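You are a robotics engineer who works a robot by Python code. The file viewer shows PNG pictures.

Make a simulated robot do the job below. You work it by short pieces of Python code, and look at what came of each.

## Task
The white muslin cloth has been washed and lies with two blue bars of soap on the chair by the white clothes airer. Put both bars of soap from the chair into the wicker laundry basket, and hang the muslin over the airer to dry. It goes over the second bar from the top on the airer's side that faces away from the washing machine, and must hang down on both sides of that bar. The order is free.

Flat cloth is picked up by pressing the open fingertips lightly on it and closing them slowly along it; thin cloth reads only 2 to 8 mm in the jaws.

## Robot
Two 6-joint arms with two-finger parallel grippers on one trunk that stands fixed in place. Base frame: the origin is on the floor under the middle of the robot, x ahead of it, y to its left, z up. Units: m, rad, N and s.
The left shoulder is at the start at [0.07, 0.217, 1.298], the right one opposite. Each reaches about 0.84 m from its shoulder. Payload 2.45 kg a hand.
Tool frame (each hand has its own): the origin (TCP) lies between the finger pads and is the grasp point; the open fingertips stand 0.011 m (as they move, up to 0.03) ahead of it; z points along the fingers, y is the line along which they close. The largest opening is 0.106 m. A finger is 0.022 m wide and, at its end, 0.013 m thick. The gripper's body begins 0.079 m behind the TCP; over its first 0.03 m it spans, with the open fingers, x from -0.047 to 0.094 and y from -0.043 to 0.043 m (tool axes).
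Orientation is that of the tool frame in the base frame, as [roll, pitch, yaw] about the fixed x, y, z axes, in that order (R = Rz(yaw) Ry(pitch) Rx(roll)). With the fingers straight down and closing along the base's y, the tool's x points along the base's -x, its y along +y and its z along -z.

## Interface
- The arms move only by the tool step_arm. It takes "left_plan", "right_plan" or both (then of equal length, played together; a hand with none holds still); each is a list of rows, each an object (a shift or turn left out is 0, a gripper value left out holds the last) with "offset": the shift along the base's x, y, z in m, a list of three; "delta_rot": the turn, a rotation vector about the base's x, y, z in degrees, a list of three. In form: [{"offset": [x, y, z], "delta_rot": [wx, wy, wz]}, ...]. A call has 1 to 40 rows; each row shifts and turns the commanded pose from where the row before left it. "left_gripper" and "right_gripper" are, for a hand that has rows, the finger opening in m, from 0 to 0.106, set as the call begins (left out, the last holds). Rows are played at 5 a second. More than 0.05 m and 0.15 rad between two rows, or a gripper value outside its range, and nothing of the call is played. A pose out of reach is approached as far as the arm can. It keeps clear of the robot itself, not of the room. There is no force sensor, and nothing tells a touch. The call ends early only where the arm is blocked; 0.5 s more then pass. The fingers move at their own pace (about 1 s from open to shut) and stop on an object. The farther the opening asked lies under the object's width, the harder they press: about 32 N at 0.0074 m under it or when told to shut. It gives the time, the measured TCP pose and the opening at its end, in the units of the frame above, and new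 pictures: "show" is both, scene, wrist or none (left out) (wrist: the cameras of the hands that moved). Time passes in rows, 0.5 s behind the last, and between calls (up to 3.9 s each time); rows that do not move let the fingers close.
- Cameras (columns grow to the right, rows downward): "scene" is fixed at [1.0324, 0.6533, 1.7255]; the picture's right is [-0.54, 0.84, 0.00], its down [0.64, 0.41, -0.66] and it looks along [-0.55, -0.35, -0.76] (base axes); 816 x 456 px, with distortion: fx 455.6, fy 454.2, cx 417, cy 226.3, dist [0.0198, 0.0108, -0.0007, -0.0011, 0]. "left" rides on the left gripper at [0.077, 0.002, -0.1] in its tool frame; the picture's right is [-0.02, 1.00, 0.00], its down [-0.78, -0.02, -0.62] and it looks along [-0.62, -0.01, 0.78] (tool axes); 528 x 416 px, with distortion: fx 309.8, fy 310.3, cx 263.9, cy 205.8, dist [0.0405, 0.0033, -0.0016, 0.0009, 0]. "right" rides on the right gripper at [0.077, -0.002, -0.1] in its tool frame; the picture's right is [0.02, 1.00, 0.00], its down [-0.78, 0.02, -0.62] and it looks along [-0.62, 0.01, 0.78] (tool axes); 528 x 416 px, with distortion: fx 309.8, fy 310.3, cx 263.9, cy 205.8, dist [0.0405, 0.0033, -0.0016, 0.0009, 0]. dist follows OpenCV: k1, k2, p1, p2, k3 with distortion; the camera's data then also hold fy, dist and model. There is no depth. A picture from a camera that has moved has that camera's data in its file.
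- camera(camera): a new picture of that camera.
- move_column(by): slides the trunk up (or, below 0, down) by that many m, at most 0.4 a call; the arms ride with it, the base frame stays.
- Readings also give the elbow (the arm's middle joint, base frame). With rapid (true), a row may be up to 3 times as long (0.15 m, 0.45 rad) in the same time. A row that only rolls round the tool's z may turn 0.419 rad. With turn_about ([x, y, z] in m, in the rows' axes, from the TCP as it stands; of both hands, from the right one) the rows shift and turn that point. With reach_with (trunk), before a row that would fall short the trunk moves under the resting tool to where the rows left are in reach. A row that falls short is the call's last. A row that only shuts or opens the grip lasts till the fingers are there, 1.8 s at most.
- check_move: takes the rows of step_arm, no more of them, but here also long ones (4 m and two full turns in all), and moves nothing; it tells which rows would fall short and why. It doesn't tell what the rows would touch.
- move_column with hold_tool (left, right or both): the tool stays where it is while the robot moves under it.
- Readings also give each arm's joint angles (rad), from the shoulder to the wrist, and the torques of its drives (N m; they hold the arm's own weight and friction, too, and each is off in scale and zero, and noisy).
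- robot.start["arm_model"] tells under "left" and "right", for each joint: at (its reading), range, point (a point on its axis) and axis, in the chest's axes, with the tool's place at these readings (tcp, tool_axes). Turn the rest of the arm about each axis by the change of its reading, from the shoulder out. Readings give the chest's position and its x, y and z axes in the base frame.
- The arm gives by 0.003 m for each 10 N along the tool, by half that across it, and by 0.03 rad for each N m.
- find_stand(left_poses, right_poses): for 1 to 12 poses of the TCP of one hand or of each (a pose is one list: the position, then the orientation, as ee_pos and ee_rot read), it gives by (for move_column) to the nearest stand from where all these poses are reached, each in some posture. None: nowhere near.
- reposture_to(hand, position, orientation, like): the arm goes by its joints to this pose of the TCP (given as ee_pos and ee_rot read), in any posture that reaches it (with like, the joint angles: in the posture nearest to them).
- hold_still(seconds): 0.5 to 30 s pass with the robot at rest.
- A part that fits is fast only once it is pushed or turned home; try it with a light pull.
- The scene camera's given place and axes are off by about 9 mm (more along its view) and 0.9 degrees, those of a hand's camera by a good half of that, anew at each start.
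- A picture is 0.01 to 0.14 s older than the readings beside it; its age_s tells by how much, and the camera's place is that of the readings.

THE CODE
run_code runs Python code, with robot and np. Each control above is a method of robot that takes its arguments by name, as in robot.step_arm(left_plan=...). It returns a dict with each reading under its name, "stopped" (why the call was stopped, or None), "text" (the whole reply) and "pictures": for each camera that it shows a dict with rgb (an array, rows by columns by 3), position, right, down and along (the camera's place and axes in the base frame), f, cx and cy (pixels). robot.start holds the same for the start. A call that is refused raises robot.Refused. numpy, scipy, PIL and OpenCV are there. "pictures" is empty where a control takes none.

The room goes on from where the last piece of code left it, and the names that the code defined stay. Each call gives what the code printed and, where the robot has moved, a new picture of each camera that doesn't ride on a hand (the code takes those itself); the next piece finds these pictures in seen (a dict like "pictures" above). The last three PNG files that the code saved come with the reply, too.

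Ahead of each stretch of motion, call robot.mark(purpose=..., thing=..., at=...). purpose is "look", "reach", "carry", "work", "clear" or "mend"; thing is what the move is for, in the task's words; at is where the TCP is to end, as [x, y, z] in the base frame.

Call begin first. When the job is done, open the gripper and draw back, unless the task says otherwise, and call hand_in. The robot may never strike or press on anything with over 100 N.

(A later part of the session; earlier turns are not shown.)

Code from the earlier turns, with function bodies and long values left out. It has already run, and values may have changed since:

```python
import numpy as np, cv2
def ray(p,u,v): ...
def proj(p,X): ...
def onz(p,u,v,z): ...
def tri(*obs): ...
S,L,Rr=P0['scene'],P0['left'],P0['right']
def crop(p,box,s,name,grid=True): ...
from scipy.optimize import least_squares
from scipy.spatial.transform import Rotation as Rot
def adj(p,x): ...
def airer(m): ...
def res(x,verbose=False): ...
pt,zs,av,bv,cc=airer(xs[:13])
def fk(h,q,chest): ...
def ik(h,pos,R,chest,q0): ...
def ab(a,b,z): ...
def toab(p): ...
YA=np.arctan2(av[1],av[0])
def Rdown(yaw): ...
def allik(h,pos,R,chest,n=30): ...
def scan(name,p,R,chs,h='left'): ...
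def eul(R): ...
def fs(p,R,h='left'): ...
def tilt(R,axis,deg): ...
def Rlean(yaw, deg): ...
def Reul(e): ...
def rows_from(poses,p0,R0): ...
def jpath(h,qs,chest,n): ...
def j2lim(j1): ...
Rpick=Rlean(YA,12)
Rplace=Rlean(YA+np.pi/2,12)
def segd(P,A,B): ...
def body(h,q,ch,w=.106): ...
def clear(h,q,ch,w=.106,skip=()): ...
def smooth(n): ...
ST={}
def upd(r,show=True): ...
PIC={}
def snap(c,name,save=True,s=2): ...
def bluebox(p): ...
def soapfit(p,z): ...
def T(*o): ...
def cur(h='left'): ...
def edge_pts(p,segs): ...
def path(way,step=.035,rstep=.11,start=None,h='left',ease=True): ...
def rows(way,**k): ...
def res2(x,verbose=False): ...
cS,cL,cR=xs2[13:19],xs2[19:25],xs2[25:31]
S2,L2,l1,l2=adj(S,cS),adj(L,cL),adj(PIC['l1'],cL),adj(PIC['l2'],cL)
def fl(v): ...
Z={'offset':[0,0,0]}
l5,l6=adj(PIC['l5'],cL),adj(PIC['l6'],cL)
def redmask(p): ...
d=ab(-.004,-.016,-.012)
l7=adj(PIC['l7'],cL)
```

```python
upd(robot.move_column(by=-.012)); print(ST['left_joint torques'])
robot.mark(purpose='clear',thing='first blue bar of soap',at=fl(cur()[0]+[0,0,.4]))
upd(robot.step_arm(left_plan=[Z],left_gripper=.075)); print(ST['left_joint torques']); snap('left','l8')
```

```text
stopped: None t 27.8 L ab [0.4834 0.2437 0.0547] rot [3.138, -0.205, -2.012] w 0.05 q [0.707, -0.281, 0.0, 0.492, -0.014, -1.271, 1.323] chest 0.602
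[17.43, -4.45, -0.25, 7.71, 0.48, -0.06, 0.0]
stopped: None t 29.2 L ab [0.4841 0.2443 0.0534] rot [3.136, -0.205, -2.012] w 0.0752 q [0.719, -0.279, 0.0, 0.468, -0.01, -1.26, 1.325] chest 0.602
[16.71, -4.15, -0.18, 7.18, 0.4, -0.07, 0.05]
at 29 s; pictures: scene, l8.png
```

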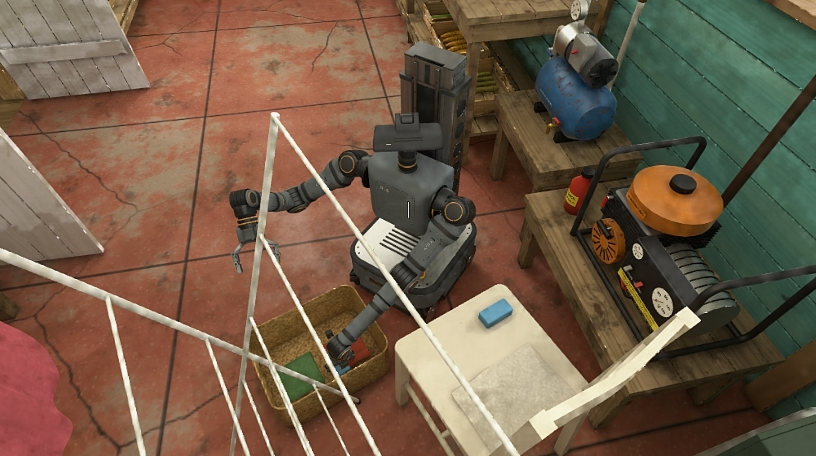

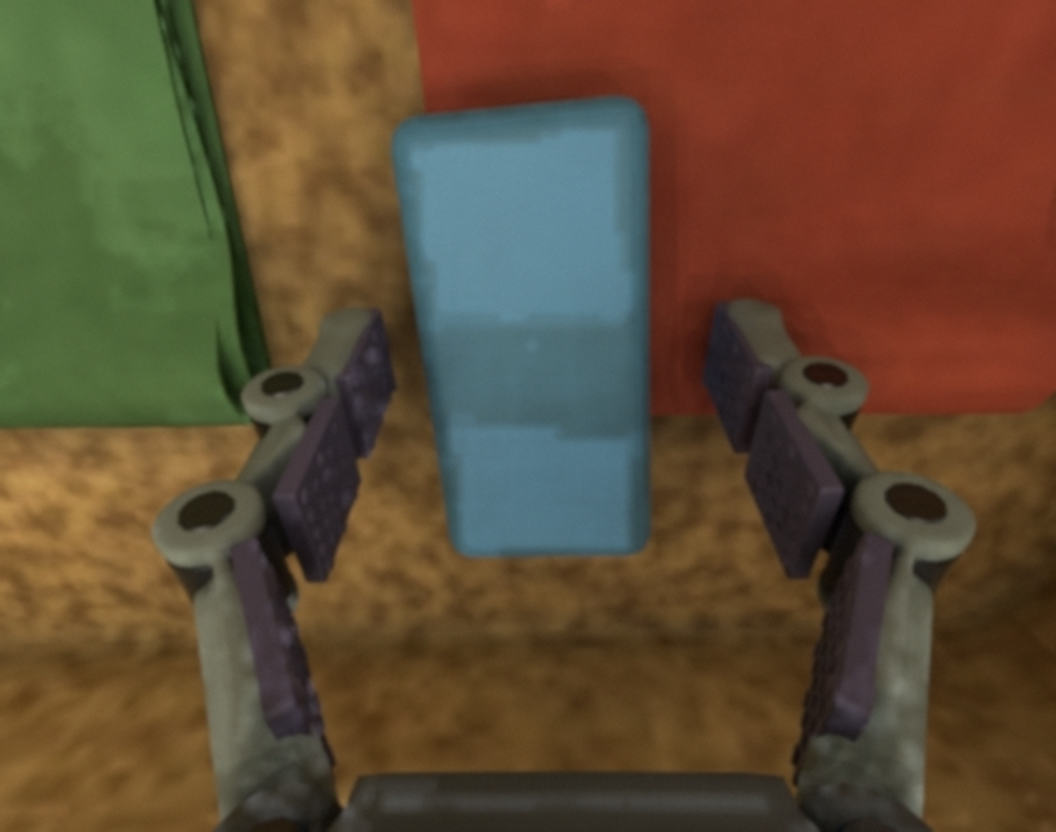

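```python
upd(robot.move_column(by=.4))
s2=toab(np.array([onz(S2,*q,.485) for q in [(478.3,312.5),(503.3,297.7),(512.5,308.5),(487.5,324)]])).mean(0)
s1=toab(np.array([onz(S2,*q,.485) for q in [(434.5,335),(461,319),(470.3,330.5),(444.5,346.5)]])).mean(0)
s2=s2-s1+[.2013,.5388,0]; print(s2)
pre2=ab(s2[0]+.02,s2[1],.555)
way=[(ab(.40,.37,.52),Rlean(YA+1.1,10)),(ab(.26,.48,.555),Rlean(YA+.45,8)),(pre2,Rpick)]
rw=rows(way); c=robot.check_move(left_plan=rw)['text']; print(len(rw),c)
if c.startswith('every'):
    robot.mark(purpose='reach',thing='second blue bar of soap',at=fl(ab(s2[0]+.003,s2[1],.491)))
    upd(robot.step_arm(left_plan=rw)); snap('left','l9')
    l9=adj(PIC['l9'],cL)
    for z in (.48,.485): print(soapfit(l9,z))
```

```text
stopped: None t 34.8 L ab [0.4849 0.2421 0.4537] rot [3.136, -0.205, -2.01] w 0.0752 q [0.707, -0.281, 0.0, 0.496, -0.014, -1.274, 1.325] chest 1.0024
[ 0.0446  0.548  -0.    ]
20 every row is in reach
stopped: None t 39.5 L ab [0.0622 0.5503 0.5557] rot [-3.132, -0.211, 2.696] w 0.0752 q [-0.583, 1.365, 0.0, 1.843, 1.18, -1.272, -0.131] chest 1.0015
[array([ 45. , 546.6, 101.2,  49.7,   0.5])]
[array([ 44. , 546.7,  98.6,  48.4,   0.5])]
at 39 s; pictures: scene, l9.png
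```

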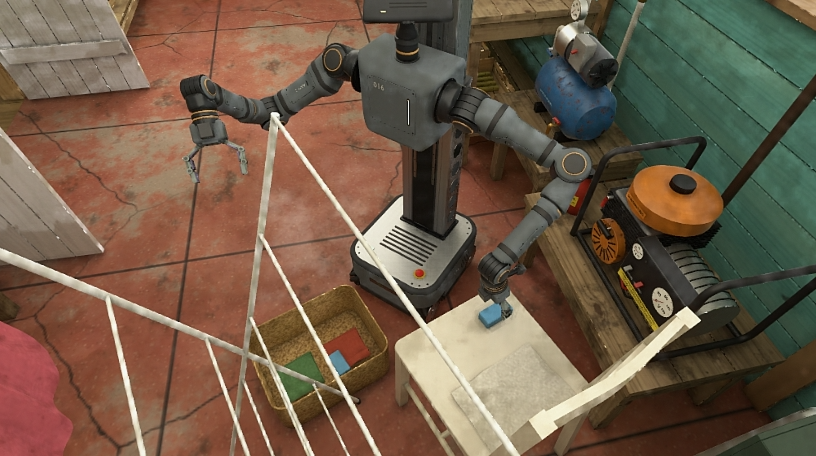

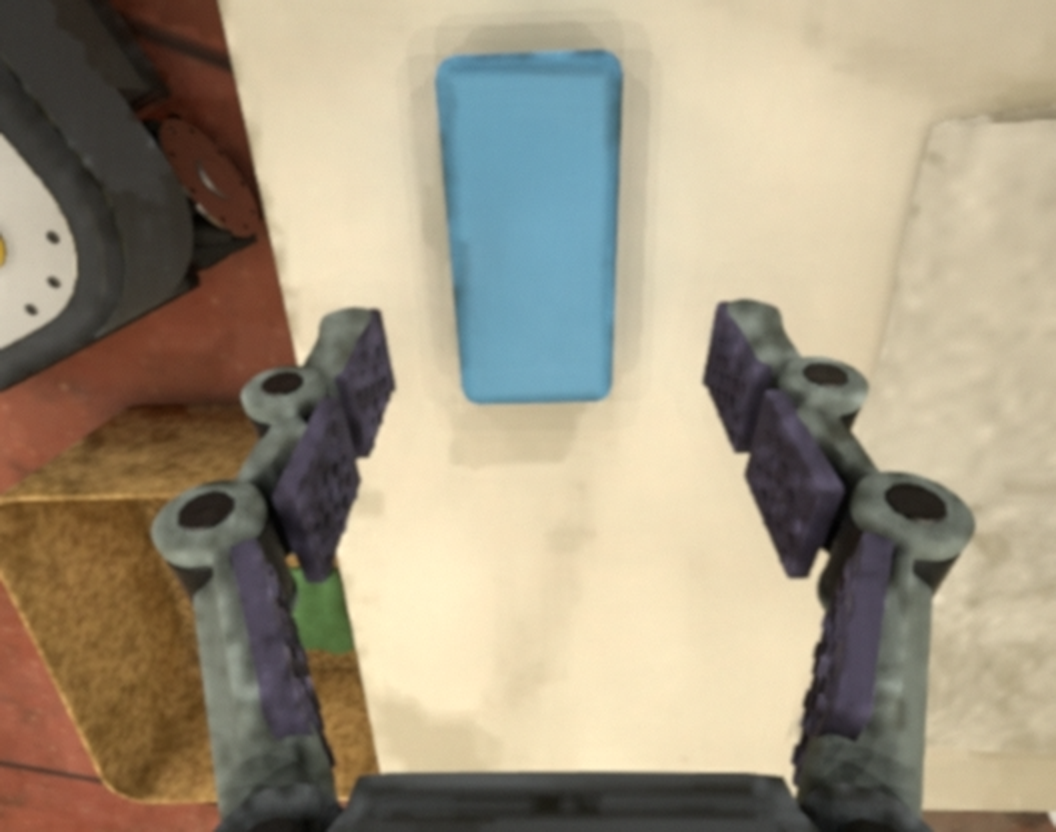

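```python
g2=ab(.047,.5467,.491)
upd(robot.step_arm(left_plan=rows([(g2,Rpick)],step=.02)))
snap('left','l10',save=False); PIC['l10']['tool']=cur()+(ST['left_width'],)
upd(robot.step_arm(left_plan=[Z],left_gripper=.040)); snap('left','l11')
for b in (.24,.245,.25):
  for z in (.34,.345,.35,.355,.36):
    way=[(ab(.07,.54,.545),Rpick),(ab(.24,.46,.56),Rlean(YA+.55,10)),(ab(.36,.35,.51),Rlean(YA+1.15,12)),(ab(.39,.29,.42),Rlean(YA+1.45,12)),(ab(.402,b,z),Rplace)]
    rw=rows(way); print(b,z,len(rw),robot.check_move(left_plan=rw)['text'][:130])
```

```text
stopped: None t 40.8 L ab [0.0478 0.5456 0.4908] rot [-3.141, -0.211, 2.698] w 0.0752 q [-0.459, 0.983, 0.0, 1.705, 0.866, -1.386, -0.305] chest 1.0015
stopped: None t 41.7 L ab [0.0476 0.5452 0.4909] rot [-3.141, -0.211, 2.698] w 0.0501 q [-0.461, 0.983, 0.0, 1.707, 0.866, -1.386, -0.304] chest 1.0015
0.24 0.34 23 left hand would fall short: row 23 (row 23: the arm is stretched; short by 0.007 m and 0.0 rad; no clear posture reaches the last 
0.24 0.345 23 left hand would fall short: row 21, 22, 23 (row 21: the arm would meet the robot's body; short by 0.022 m and 0.035 rad; another p
0.24 0.35 22 left hand would fall short: row 20, 21, 22 (row 20: the arm would meet the robot's body; short by 0.024 m and 0.035 rad; another p
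0.24 0.355 22 left hand would fall short: row 19, 20, 21, 22 (row 19: the arm would meet the robot's body; short by 0.005 m and 0.017 rad; anoth
0.24 0.36 22 left hand would fall short: row 19, 20, 21, 22 (row 19: the arm would meet the robot's body; short by 0.004 m and 0.0 rad; no clea
0.245 0.34 23 left hand would fall short: row 23 (row 23: the arm is stretched; short by 0.008 m and 0.0 rad; no clear posture reaches the last 
0.245 0.345 22 every row is in reach
0.245 0.35 22 every row is in reach
0.245 0.355 22 left hand would fall short: row 20, 21, 22 (row 20: the arm would meet the robot's body; short by 0.018 m and 0.035 rad; another p
0.245 0.36 22 left hand would fall short: row 20, 21, 22 (row 20: the arm would meet the robot's body; short by 0.021 m and 0.035 rad; another p
0.25 0.34 22 left hand would fall short: row 22 (row 22: the arm is stretched; short by 0.008 m and 0.0 rad; no clear posture reaches the last 
0.25 0.345 22 every row is in reach
0.25 0.35 22 every row is in reach
0.25 0.355 22 every row is in reach
0.25 0.36 22 left hand would fall short: row 21 (row 21: the arm would meet the robot's body; short by 0.016 m and 0.035 rad; another posture o
at 42 s; pictures: scene, l11.png
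```

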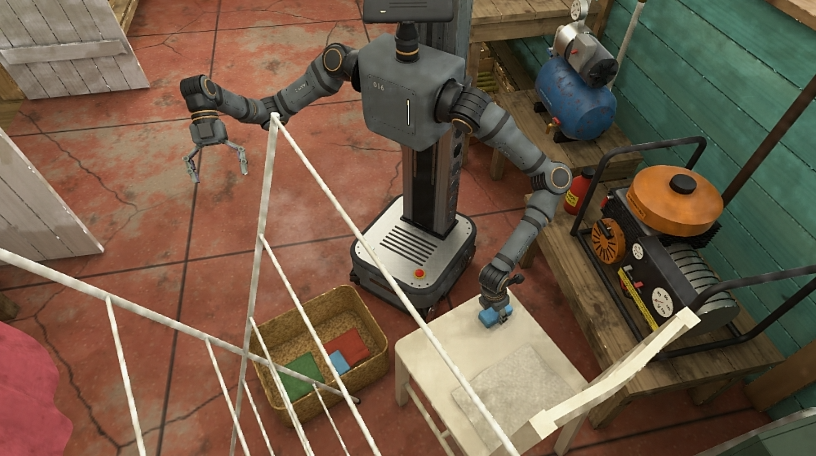

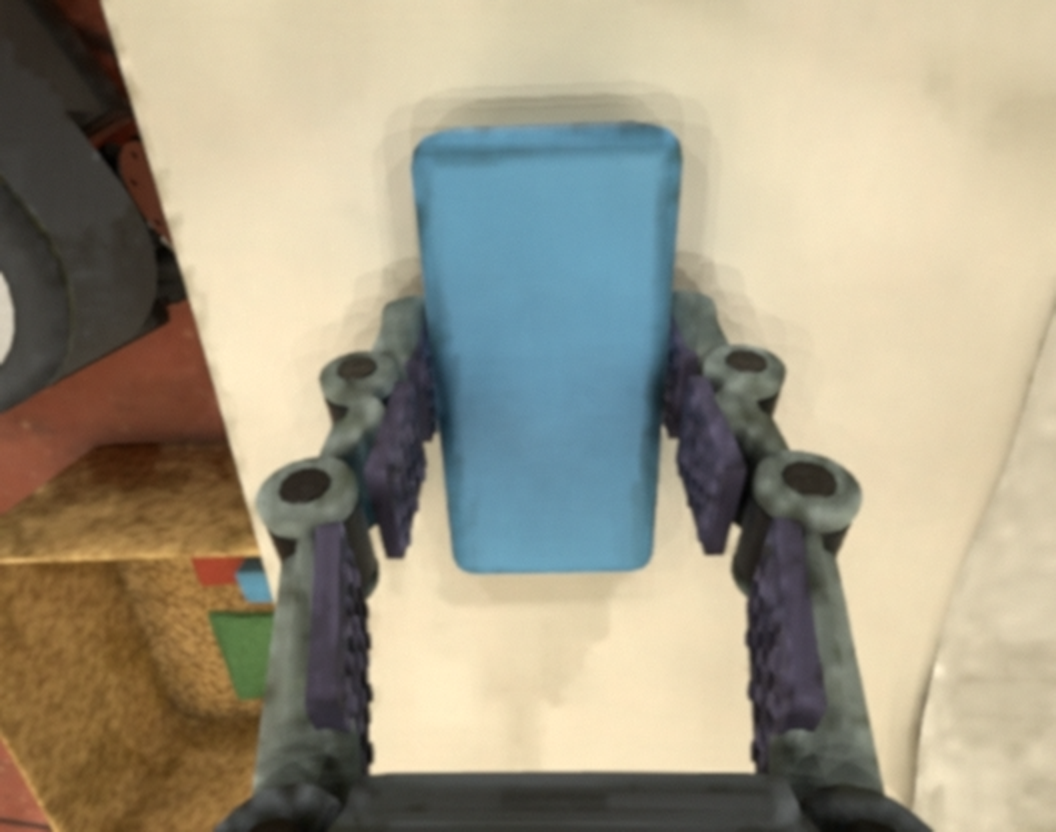

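```python
way=[(ab(.07,.54,.545),Rpick),(ab(.24,.46,.56),Rlean(YA+.55,10)),(ab(.36,.36,.515),Rlean(YA+1.15,12)),(ab(.40,.31,.42),Rlean(YA+1.45,12)),(ab(.405,.275,.365),Rplace),(ab(.405,.244,.352),Rplace)]
rw=rows(way); c=robot.check_move(left_plan=rw)['text']; print(len(rw),c)
if c.startswith('every'):
    robot.mark(purpose='carry',thing='second blue bar of soap into the wicker basket',at=fl(ab(.405,.244,.05)))
    r=upd(robot.step_arm(left_plan=rw)); snap('left','l12'); print(ST['left_joint torques'])
    l12=adj(PIC['l12'],cL)
```

```text
23 every row is in reach
stopped: None t 47.2 L ab [0.4079 0.2453 0.3504] rot [3.133, -0.208, -2.016] w 0.0403 q [0.642, -0.211, 0.0, 0.236, 0.033, -0.958, 1.239] chest 1.0019
[14.15, -4.26, -0.22, 6.23, 0.32, -0.24, 0.0]
at 47 s; pictures: scene, l12.png
```

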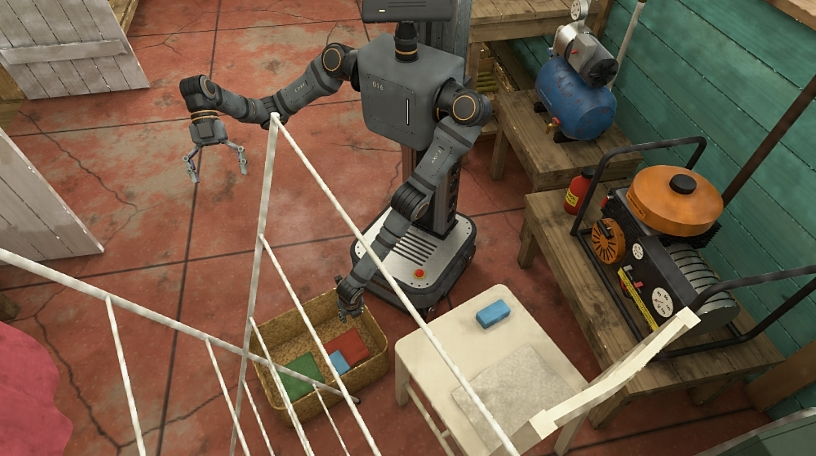

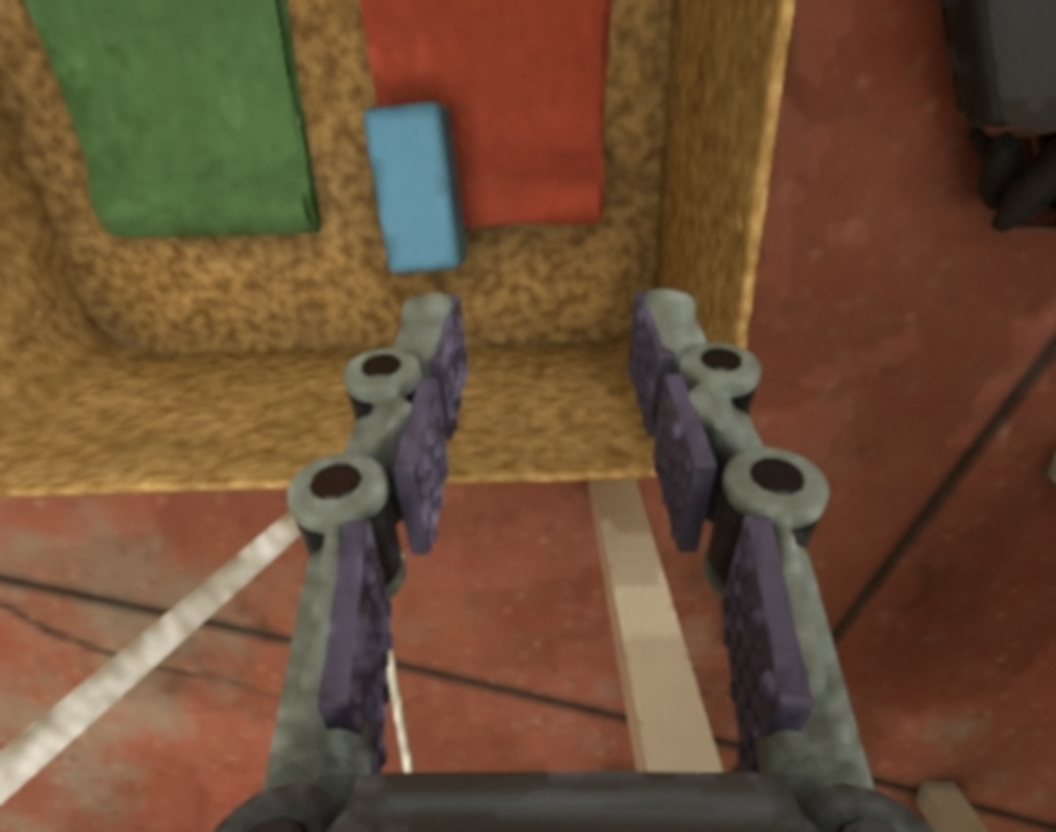

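```python
PIC['l12']['tool']=cur()+(ST['left_width'],)
def toolpt(name,u,v,x=.0106):
    c=adj(PIC[name],cL); p,R,w=PIC[name]['tool']; o,d=ray(c,u,v); o=R.T@(o-p); d=R.T@d; return o+d*(x-o[0])/d[0]
print(toolpt('l3',190,155),toolpt('l3',358.5,152)); print(toolpt('l12',229,147.5),toolpt('l12',318,146)); print(toolpt('l12',149,171),toolpt('l12',405,167))
sc=adj(snap('scene','s1',save=False),cS); crop(sc,(455,280,535,345),12,'a.png'); crop(S,(455,280,535,345),12,'b.png')
print(soapfit(sc,.475),soapfit(S2,.475))
```

```text
[ 0.0106 -0.0373  0.0232] [0.0106 0.0385 0.0224]
[ 0.0106 -0.0206  0.0293] [0.0106 0.0209 0.029 ]
[ 0.0106 -0.0523  0.0094] [0.0106 0.0535 0.0088]
[array([ 44.8, 547.5,  54.6,  99.1,  89.4]), array([527. , 437.2,  30.4,  65.2,   4. ])] [array([ 37.4, 547.1,  99.8,  48.4,   0.5]), array([196.3, 538. ,  49.2,  99. ,  89.4])]
at 47 s; pictures: a.png, b.png
```

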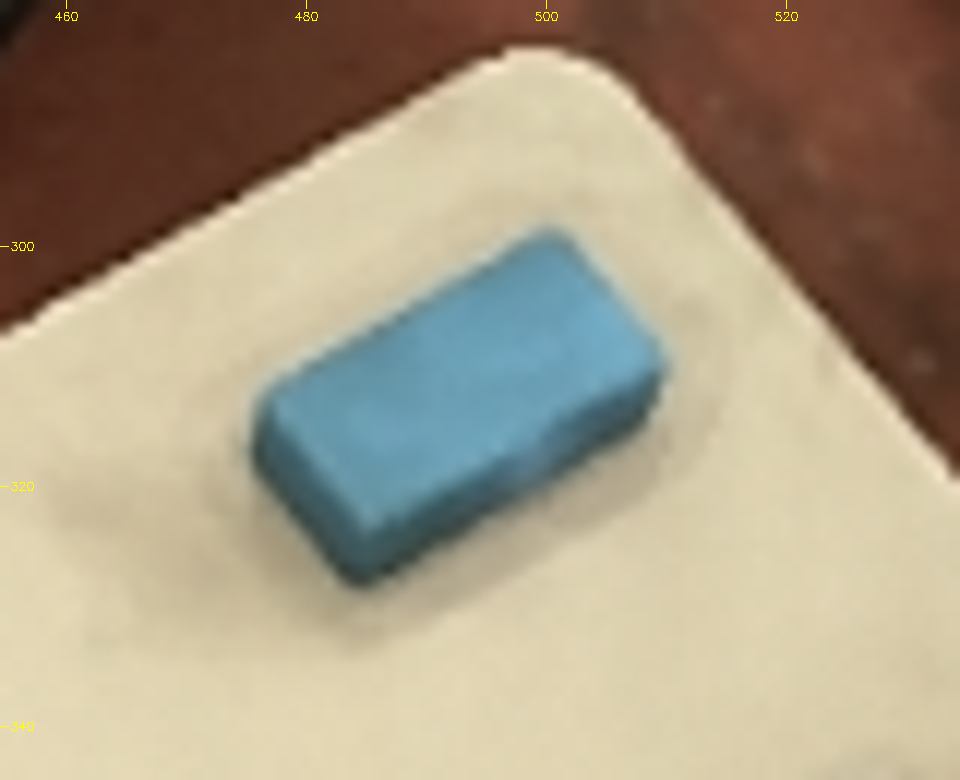

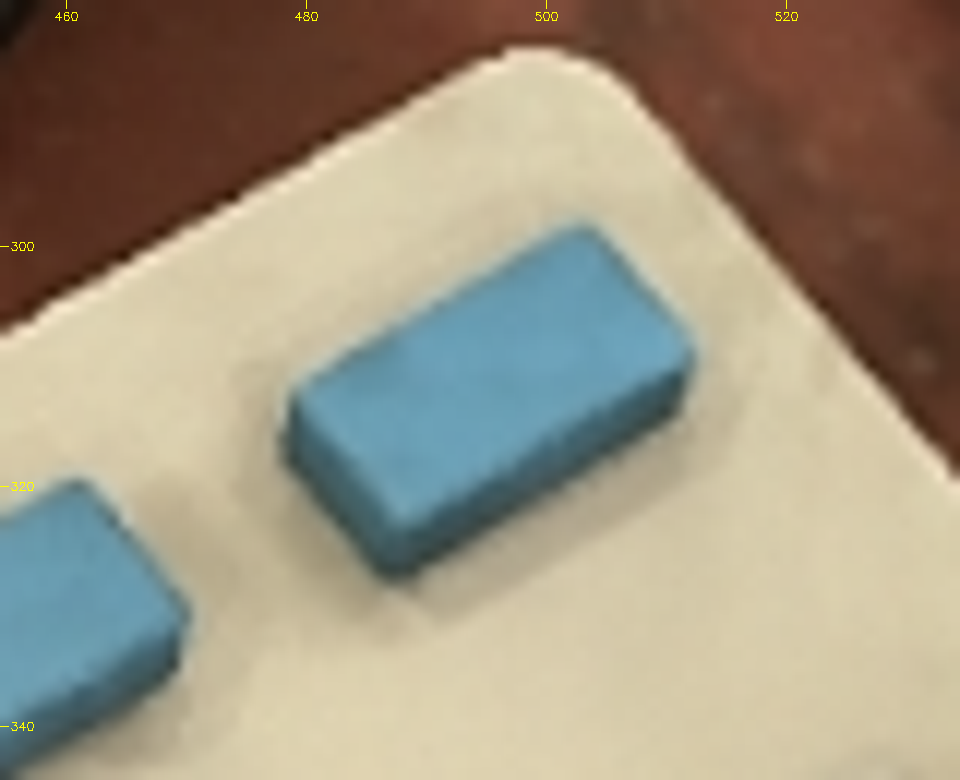

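```python
pre2=ab(.07,.545,.55)
way=[(ab(.405,.275,.365),Rplace),(ab(.40,.31,.42),Rlean(YA+1.45,12)),(ab(.36,.36,.515),Rlean(YA+1.15,12)),(ab(.24,.47,.555),Rlean(YA+.5,10)),(pre2,Rpick)]
rw=rows(way); c=robot.check_move(left_plan=rw)['text']; print(len(rw),c)
if c.startswith('every'):
    robot.mark(purpose='mend',thing='second blue bar of soap, which slipped back onto the chair',at=fl(ab(.054,.545,.487)))
    upd(robot.step_arm(left_plan=rw,left_gripper=.075)); snap('left','l13')
    l13=adj(PIC['l13'],cL)
    for z in (.48,.485): print(soapfit(l13,z))
```

```text
21 every row is in reach
stopped: None t 52.0 L ab [0.0683 0.5447 0.5494] rot [3.14, -0.211, 2.699] w 0.0753 q [-0.506, 1.225, 0.0, 1.845, 1.065, -1.379, -0.154] chest 1.0027
[array([ 55.7, 543.2,  49.9, 101.8,  89.7])]
[array([ 54.6, 543.2,  48.5,  99.1,  89.7])]
at 52 s; pictures: scene, l13.png
```

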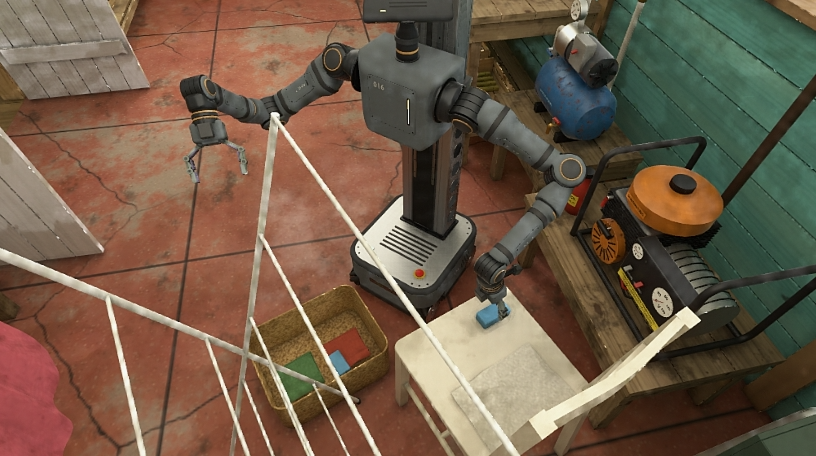

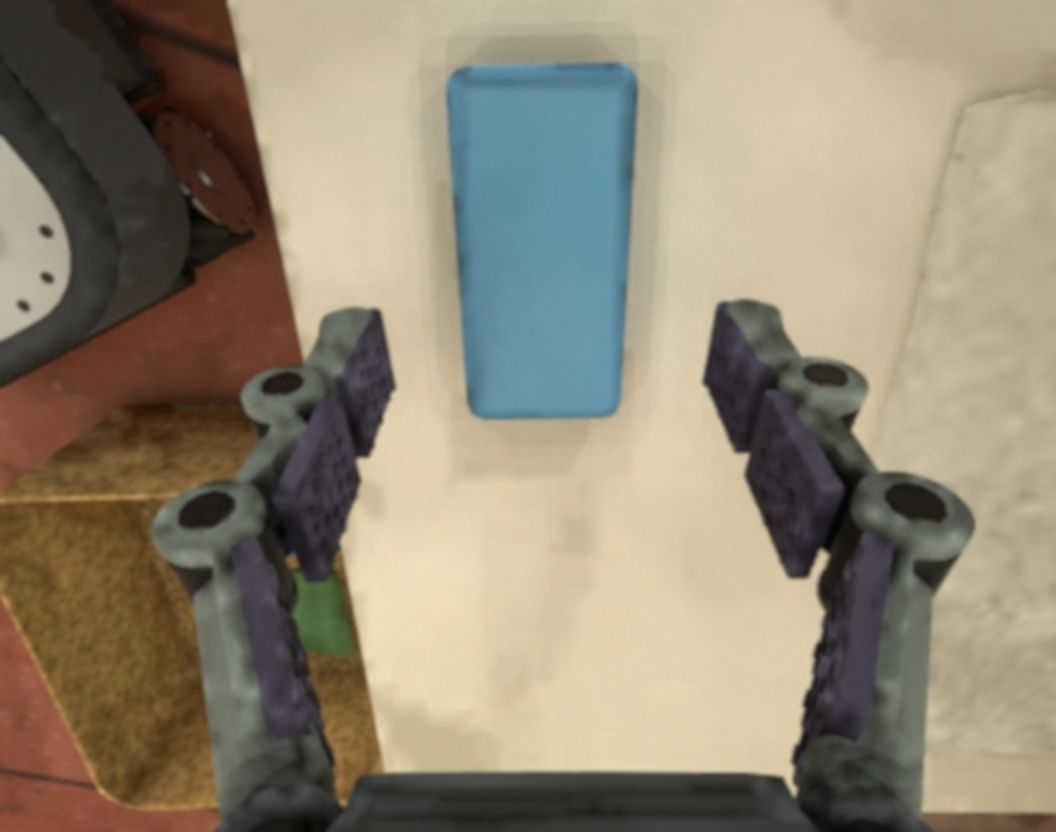

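```python
g2=ab(.058,.5435,.4868)
upd(robot.step_arm(left_plan=rows([(g2,Rpick)],step=.02))); print(ST['left_joint torques'])
upd(robot.step_arm(left_plan=[Z,Z],left_gripper=.03)); print(ST['left_joint torques']); snap('left','l14'); zg2=cur()[0][2]
robot.mark(purpose='carry',thing='second blue bar of soap into the wicker basket',at=fl(ab(.405,.244,.047)))
upd(robot.step_arm(left_plan=rows([(g2+ab(.008,0,.05),Rpick)],step=.014))); print(ST['left_joint torques']); snap('left','l15')
```

```text
stopped: None t 53.3 L ab [0.0571 0.5423 0.488 ] rot [-3.138, -0.212, 2.699] w 0.0753 q [-0.405, 0.915, 0.0, 1.688, 0.81, -1.438, -0.328] chest 1.0028
[4.69, 10.32, -0.23, 4.65, -0.11, -0.29, -0.02]
stopped: None t 54.2 L ab [0.0569 0.5421 0.4877] rot [-3.136, -0.215, 2.697] w 0.0497 q [-0.403, 0.911, 0.0, 1.686, 0.808, -1.442, -0.332] chest 1.0028
[5.46, 10.56, -0.22, 4.93, -0.07, -0.13, 0.01]
stopped: None t 55.7 L ab [0.0652 0.5437 0.5372] rot [-3.141, -0.201, 2.699] w 0.0497 q [-0.497, 1.168, 0.0, 1.82, 1.023, -1.381, -0.185] chest 1.0027
[5.82, 11.87, -0.27, 3.55, 0.04, -0.39, -0.03]
at 56 s; pictures: scene, l14.png, l15.png
```

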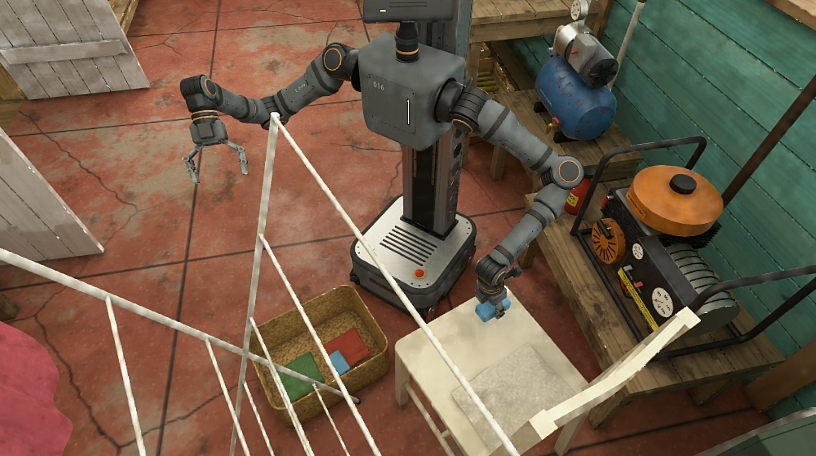

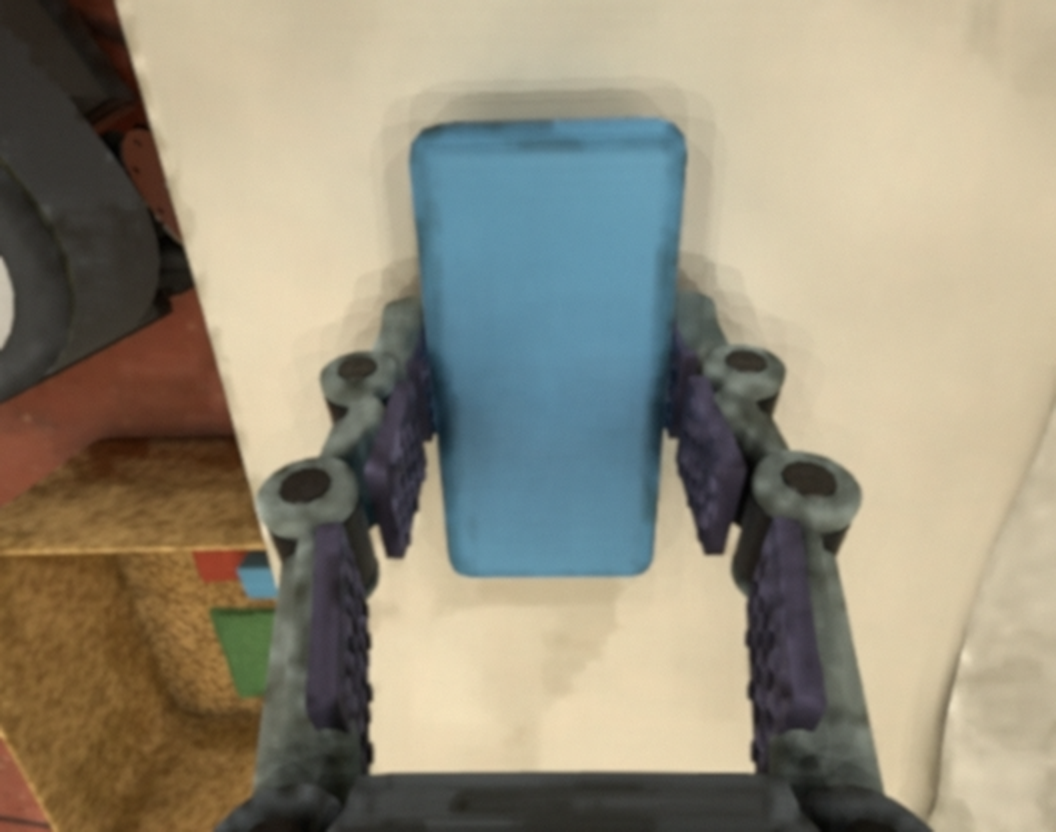

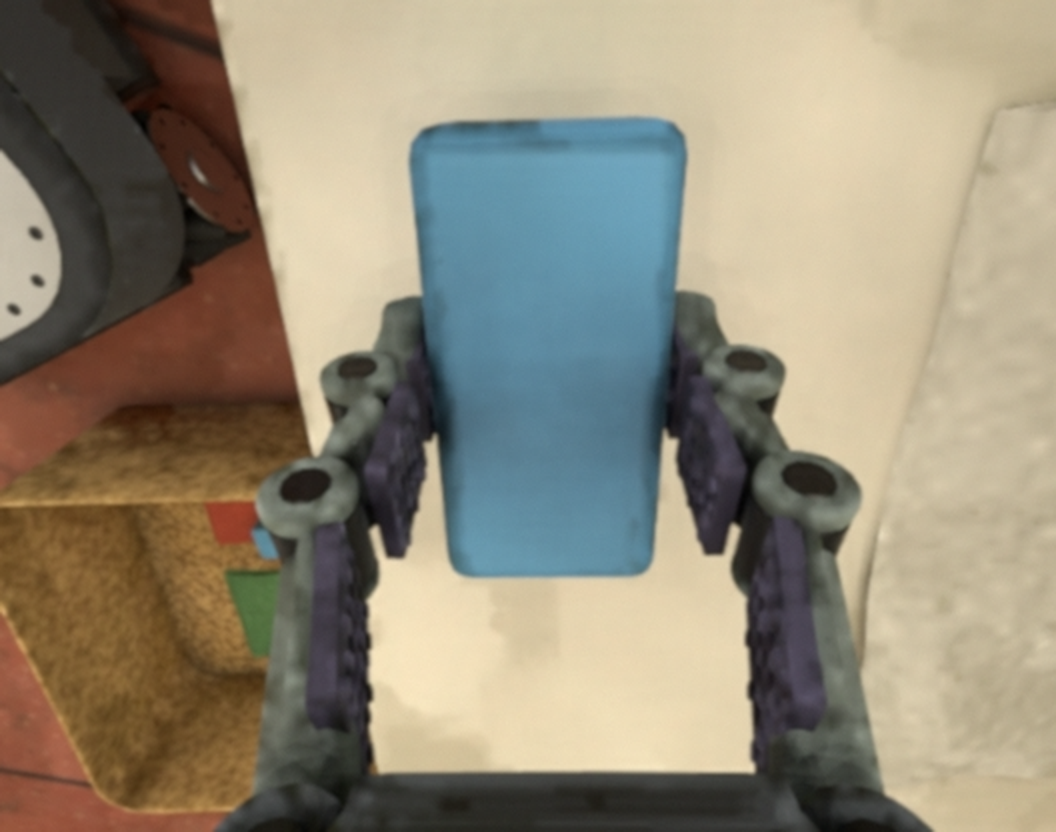

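```python
way=[(ab(.24,.46,.555),Rlean(YA+.55,10)),(ab(.36,.36,.515),Rlean(YA+1.15,12)),(ab(.40,.31,.42),Rlean(YA+1.45,12)),(ab(.403,.275,.367),Rplace),(ab(.403,.244,.354),Rplace)]
rw=rows(way,step=.03,rstep=.095); c=robot.check_move(left_plan=rw)['text']; print(len(rw),c)
if c.startswith('every'):
    r=upd(robot.step_arm(left_plan=rw)); print(ST['left_joint torques'])
    e=toab(ST['left_ee_pos'])
    if not r['stopped'] and ST['left_width']>.045 and abs(e[0]-.404)<.006 and abs(e[1]-.245)<.007:
        upd(robot.move_column(by=float(.047-ST['left_ee_pos'][2]))); print(ST['left_joint torques'])
    snap('left','l16')
```

```text
24 every row is in reach
stopped: None t 60.9 L ab [0.4045 0.2457 0.3537] rot [3.138, -0.208, -2.019] w 0.0497 q [0.531, -0.215, 0.0, 0.445, 0.012, -1.058, 1.23] chest 1.0029
[14.3, -4.49, -0.17, 7.09, 0.45, -0.26, -0.02]
stopped: None t 65.1 L ab [0.4054 0.2455 0.0493] rot [3.134, -0.211, -2.021] w 0.0497 q [0.55, -0.215, 0.0, 0.417, 0.017, -1.051, 1.232] chest 0.6969
[13.18, -3.3, -0.23, 6.04, 0.32, -0.04, -0.03]
at 65 s; pictures: scene, l16.png
```

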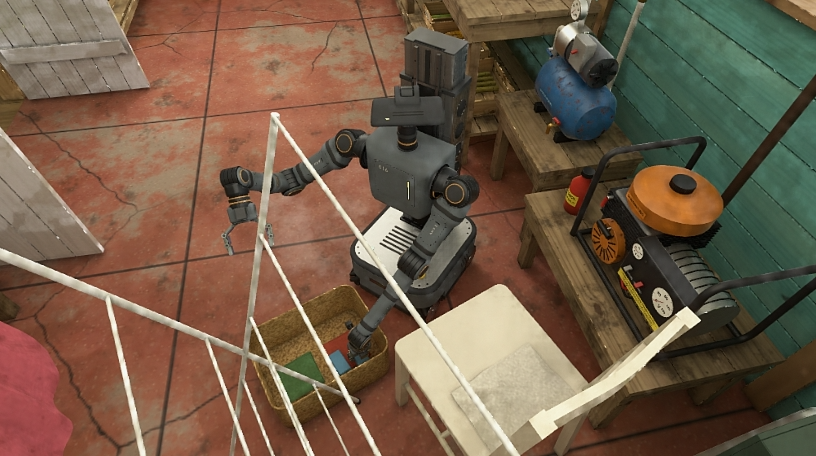

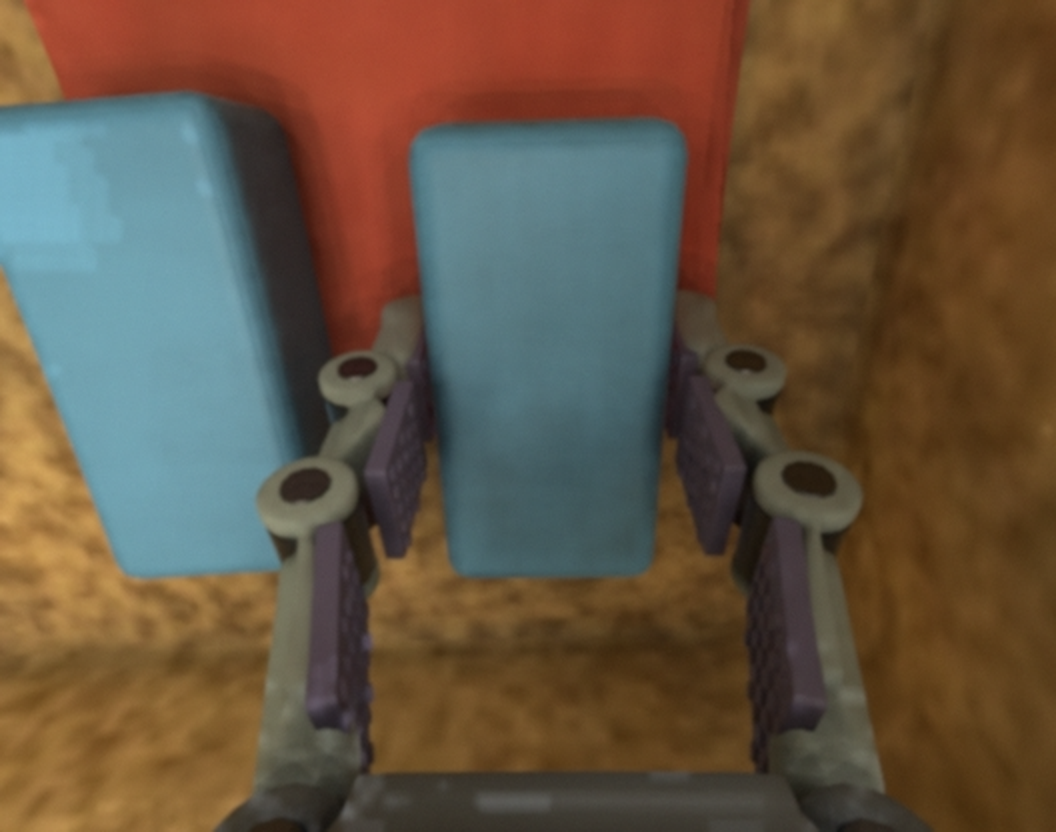

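```python
l9=adj(PIC['l9'],cL); l13=adj(PIC['l13'],cL); l15=adj(PIC['l15'],cL)
zc=.457
print('l1 ',toab(np.array([onz(l1,*q,zc) for q in [(351,140),(365,142),(400,138),(440,137),(472,134),(490,65),(510,0),(355,100),(359,30)]])).round(3).tolist())
print('l9 ',toab(np.array([onz(l9,*q,zc) for q in [(466,62),(520,60),(440,180),(480,377)]])).round(3).tolist())
print('S  ',toab(np.array([onz(S2,*q,zc) for q in [(452,393),(528,343),(578,394),(488,452)]])).round(3).tolist())
print('knuckles',toolpt('l12',145,247),toolpt('l12',172,187),toolpt('l12',414,245),toolpt('l12',380,185),toolpt('l12',200,160))
pts=np.array([[.053,.0091],[.03735,.0228],[.02015,.0292]]); s=least_squares(lambda x:np.hypot(pts[:,0]-x[0],pts[:,1]-x[1])-x[2],[.01,-.02,.05]).x; print(s)
ext=lambda w: s_ext[1]+np.sqrt(s_ext[2]**2-(w/2-s_ext[0])**2); s_ext=s.copy()
print([(w,round(ext(w),4)) for w in (.08,.07,.06,.045,.03,.015,0)])
Rc=Rlean(YA+np.pi/2,-5); print(toab(Rc.T))
scan('cloth',ab(.255,.765,.485),Rc,(.78,.83,.86))
def Rhang(pitch,yaw=0,roll=0):
    R=np.array([-bv,np.array([0,0,-1.]),av]).T
    if np.linalg.det(R)<0: R[:,1]*=-1
    R=tilt(R,bv,pitch); R=tilt(R,[0,0,1],yaw); return R@Rot.from_euler('z',np.radians(roll)).as_matrix()
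print(toab(Rhang(90).T),toab(Rhang(30,10,30).T))
for nm,p,R in (('entry',ab(.42,.58,1.18),Rhang(10,10)),('over',ab(.58,.58,1.18),Rhang(12,10)),('end',ab(.66,.58,1.10),Rhang(30,10))):
    for ch in (1.15,1.23):
        for q in allik('left',p,R,ch,14): print(nm,ch,q.round(2),clear('left',q,ch,0.0))
```

```text
l1  [[0.301, 0.672, 0.457], [0.305, 0.695, 0.457], [0.3, 0.75, 0.457], [0.301, 0.813, 0.457], [0.298, 0.86, 0.457], [0.2, 0.858, 0.457], [0.124, 0.858, 0.457], [0.24, 0.672, 0.457], [0.148, 0.667, 0.457]]
l9  [[0.016, 0.668, 0.457], [0.017, 0.699, 0.457], [0.092, 0.671, 0.457], [0.304, 0.753, 0.457]]
S   [[0.298, 0.68, 0.457], [0.016, 0.678, 0.457], [0.001, 0.869, 0.457], [0.307, 0.853, 0.457]]
knuckles [ 0.0106 -0.0402 -0.0349] [ 0.0106 -0.0397 -0.0026] [ 0.0106  0.0409 -0.0354] [ 0.0106  0.04   -0.0037] [ 0.0106 -0.0323  0.018 ]
[ 0.0101 -0.0241  0.0543]
[(0.08, np.float64(0.0212)), (0.07, np.float64(0.0241)), (0.06, np.float64(0.0264)), (0.045, np.float64(0.0287)), (0.03, np.float64(0.0299)), (0.015, np.float64(0.0301)), (0, np.float64(0.0292))]
[[-0.     -0.9962 -0.0872]
 [-1.      0.      0.    ]
 [ 0.      0.0872 -0.9962]]
cloth 0.78 [ 0.93  0.68  0.    0.74  0.34 -1.7   0.63] elbow [0.27 0.4  0.67]
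cloth 0.83 [ 0.91  0.65  0.    0.62  0.33 -1.56  0.61] elbow [0.27 0.4  0.71]
cloth 0.86 [ 0.94  0.63  0.    0.5   0.31 -1.46  0.59] elbow [0.28 0.39 0.74]
[[ 0. -1. -0.]
 [-1.  0.  0.]
 [ 0. -0. -1.]] [[-0.0958 -0.8963 -0.433 ]
 [-0.5133  0.4172 -0.75  ]
 [ 0.8529  0.1504 -0.5   ]]
entry 1.15 [ 0.5   1.03  0.    1.92 -2.05  0.83 -1.45] ('barB5', 0.11)
entry 1.15 [ 0.5   1.03  0.    1.92  1.09 -0.83  1.69] ('barB5', 0.11)
entry 1.15 [-0.12  2.11  0.    1.92 -0.76 -0.13 -1.9 ] ('barB5', 0.11)
entry 1.23 [ 0.24  1.09  0.    1.94 -2.1   0.57 -1.42] ('barB5', 0.11)
entry 1.23 [ 0.24  1.09  0.    1.94  1.04 -0.57  1.72] ('barB5', 0.11)
entry 1.23 [-0.31  2.05  0.    1.94 -0.9  -0.3  -1.87] ('barB5', 0.11)
over 1.15 [ 0.98  0.3   0.    1.37  0.64 -1.05  1.28] ('barB5', 0.045)
over 1.23 [ 0.8   0.31  0.    1.4  -2.46  0.91 -1.91] ('barB5', 0.045)
over 1.23 [ 0.8   0.31  0.    1.4   0.68 -0.91  1.23] ('barB5', 0.045)
end 1.15 [ 1.3   0.13  0.    0.7   0.43 -1.02  1.16] ('barB5', 0.032)
end 1.23 [ 1.15  0.13  0.    0.73 -2.67  0.91 -2.03] ('barB5', 0.032)
end 1.23 [ 1.15  0.13  0.    0.73  0.47 -0.91  1.12] ('barB5', 0.032)
at 65 s; pictures: none, as the robot has not moved
```

```python
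robot.mark(purpose='clear',thing='second blue bar of soap',at=fl(cur()[0]+[0,0,.225]))
upd(robot.step_arm(left_plan=[Z],left_gripper=.066)); snap('left','l17')
if ST['left_width']>.06:
    upd(robot.move_column(by=.225)); snap('left','l18')
    prec=ab(.254,.765,.565)
    way=[(ab(.41,.28,.30),Rlean(YA+np.pi/2,10)),(ab(.41,.35,.42),Rlean(YA+np.pi/2,2)),(ab(.385,.43,.53),Rlean(YA+np.pi/2,-5)),(ab(.32,.58,.565),Rc),(prec,Rc)]
    rw=rows(way); print(len(rw),robot.check_move(left_plan=rw)['text'])
```

```text
stopped: None t 65.8 L ab [0.4046 0.2442 0.0485] rot [3.14, -0.214, -2.02] w 0.0664 q [0.538, -0.213, 0.0, 0.433, 0.023, -1.051, 1.223] chest 0.6967
stopped: None t 69.1 L ab [0.4058 0.2454 0.2729] rot [3.14, -0.214, -2.02] w 0.0664 q [0.532, -0.213, 0.0, 0.44, 0.023, -1.054, 1.223] chest 0.9207
24 every row is in reach
at 69 s; pictures: scene, l17.png, l18.png
```

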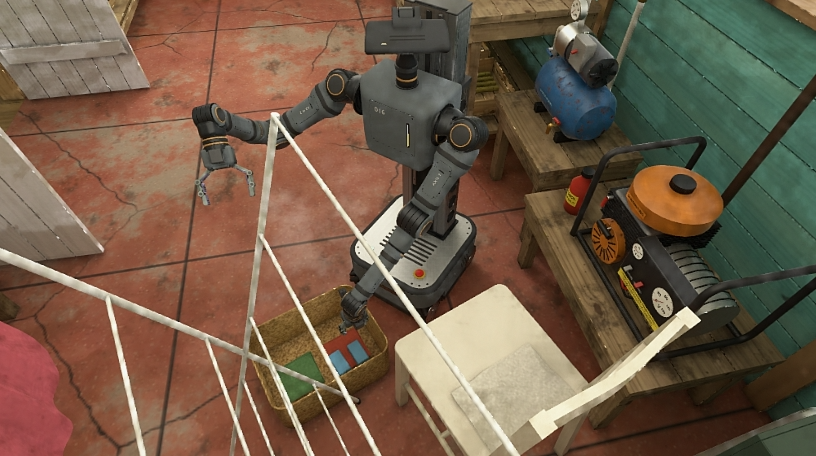

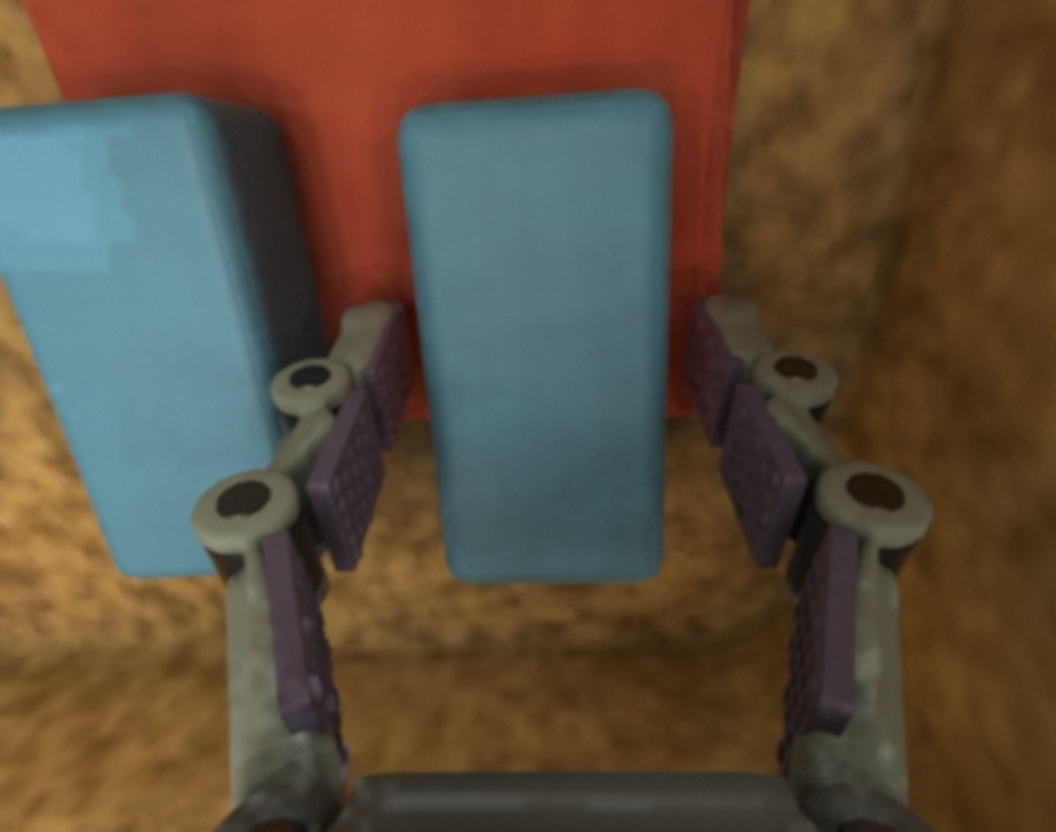

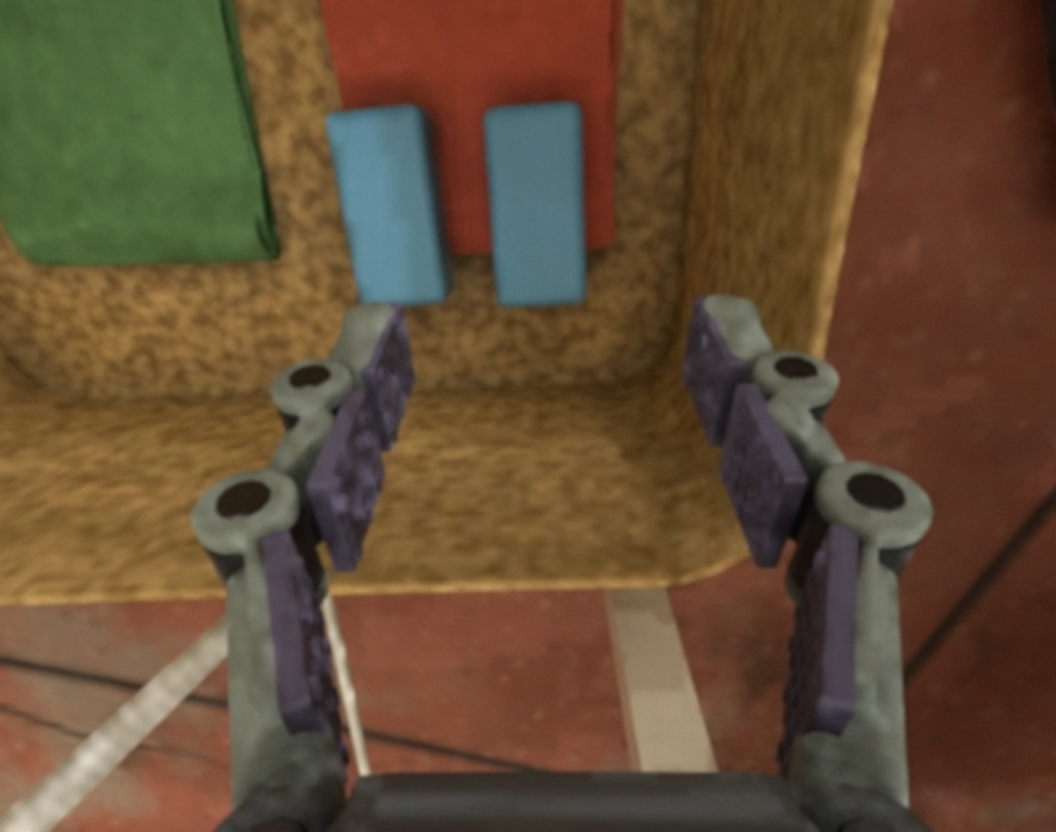

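```python
prec=ab(.25,.765,.565)
way[-1]=(prec,Rc); rw=rows(way)
robot.mark(purpose='reach',thing='white muslin cloth',at=fl(ab(.25,.765,.48)))
upd(robot.step_arm(left_plan=rw)); print(ST['left_joint torques']); snap('left','l19'); l19=adj(PIC['l19'],cL)
```

```text
stopped: None t 75.2 L ab [0.2484 0.7655 0.5627] rot [3.141, 0.088, -2.012] w 0.0664 q [0.848, 0.665, 0.0, 0.674, 0.37, -1.56, 0.625] chest 0.9213
[16.4, 8.86, -0.18, 7.82, -0.09, 0.1, -0.02]
at 75 s; pictures: scene, l19.png
```

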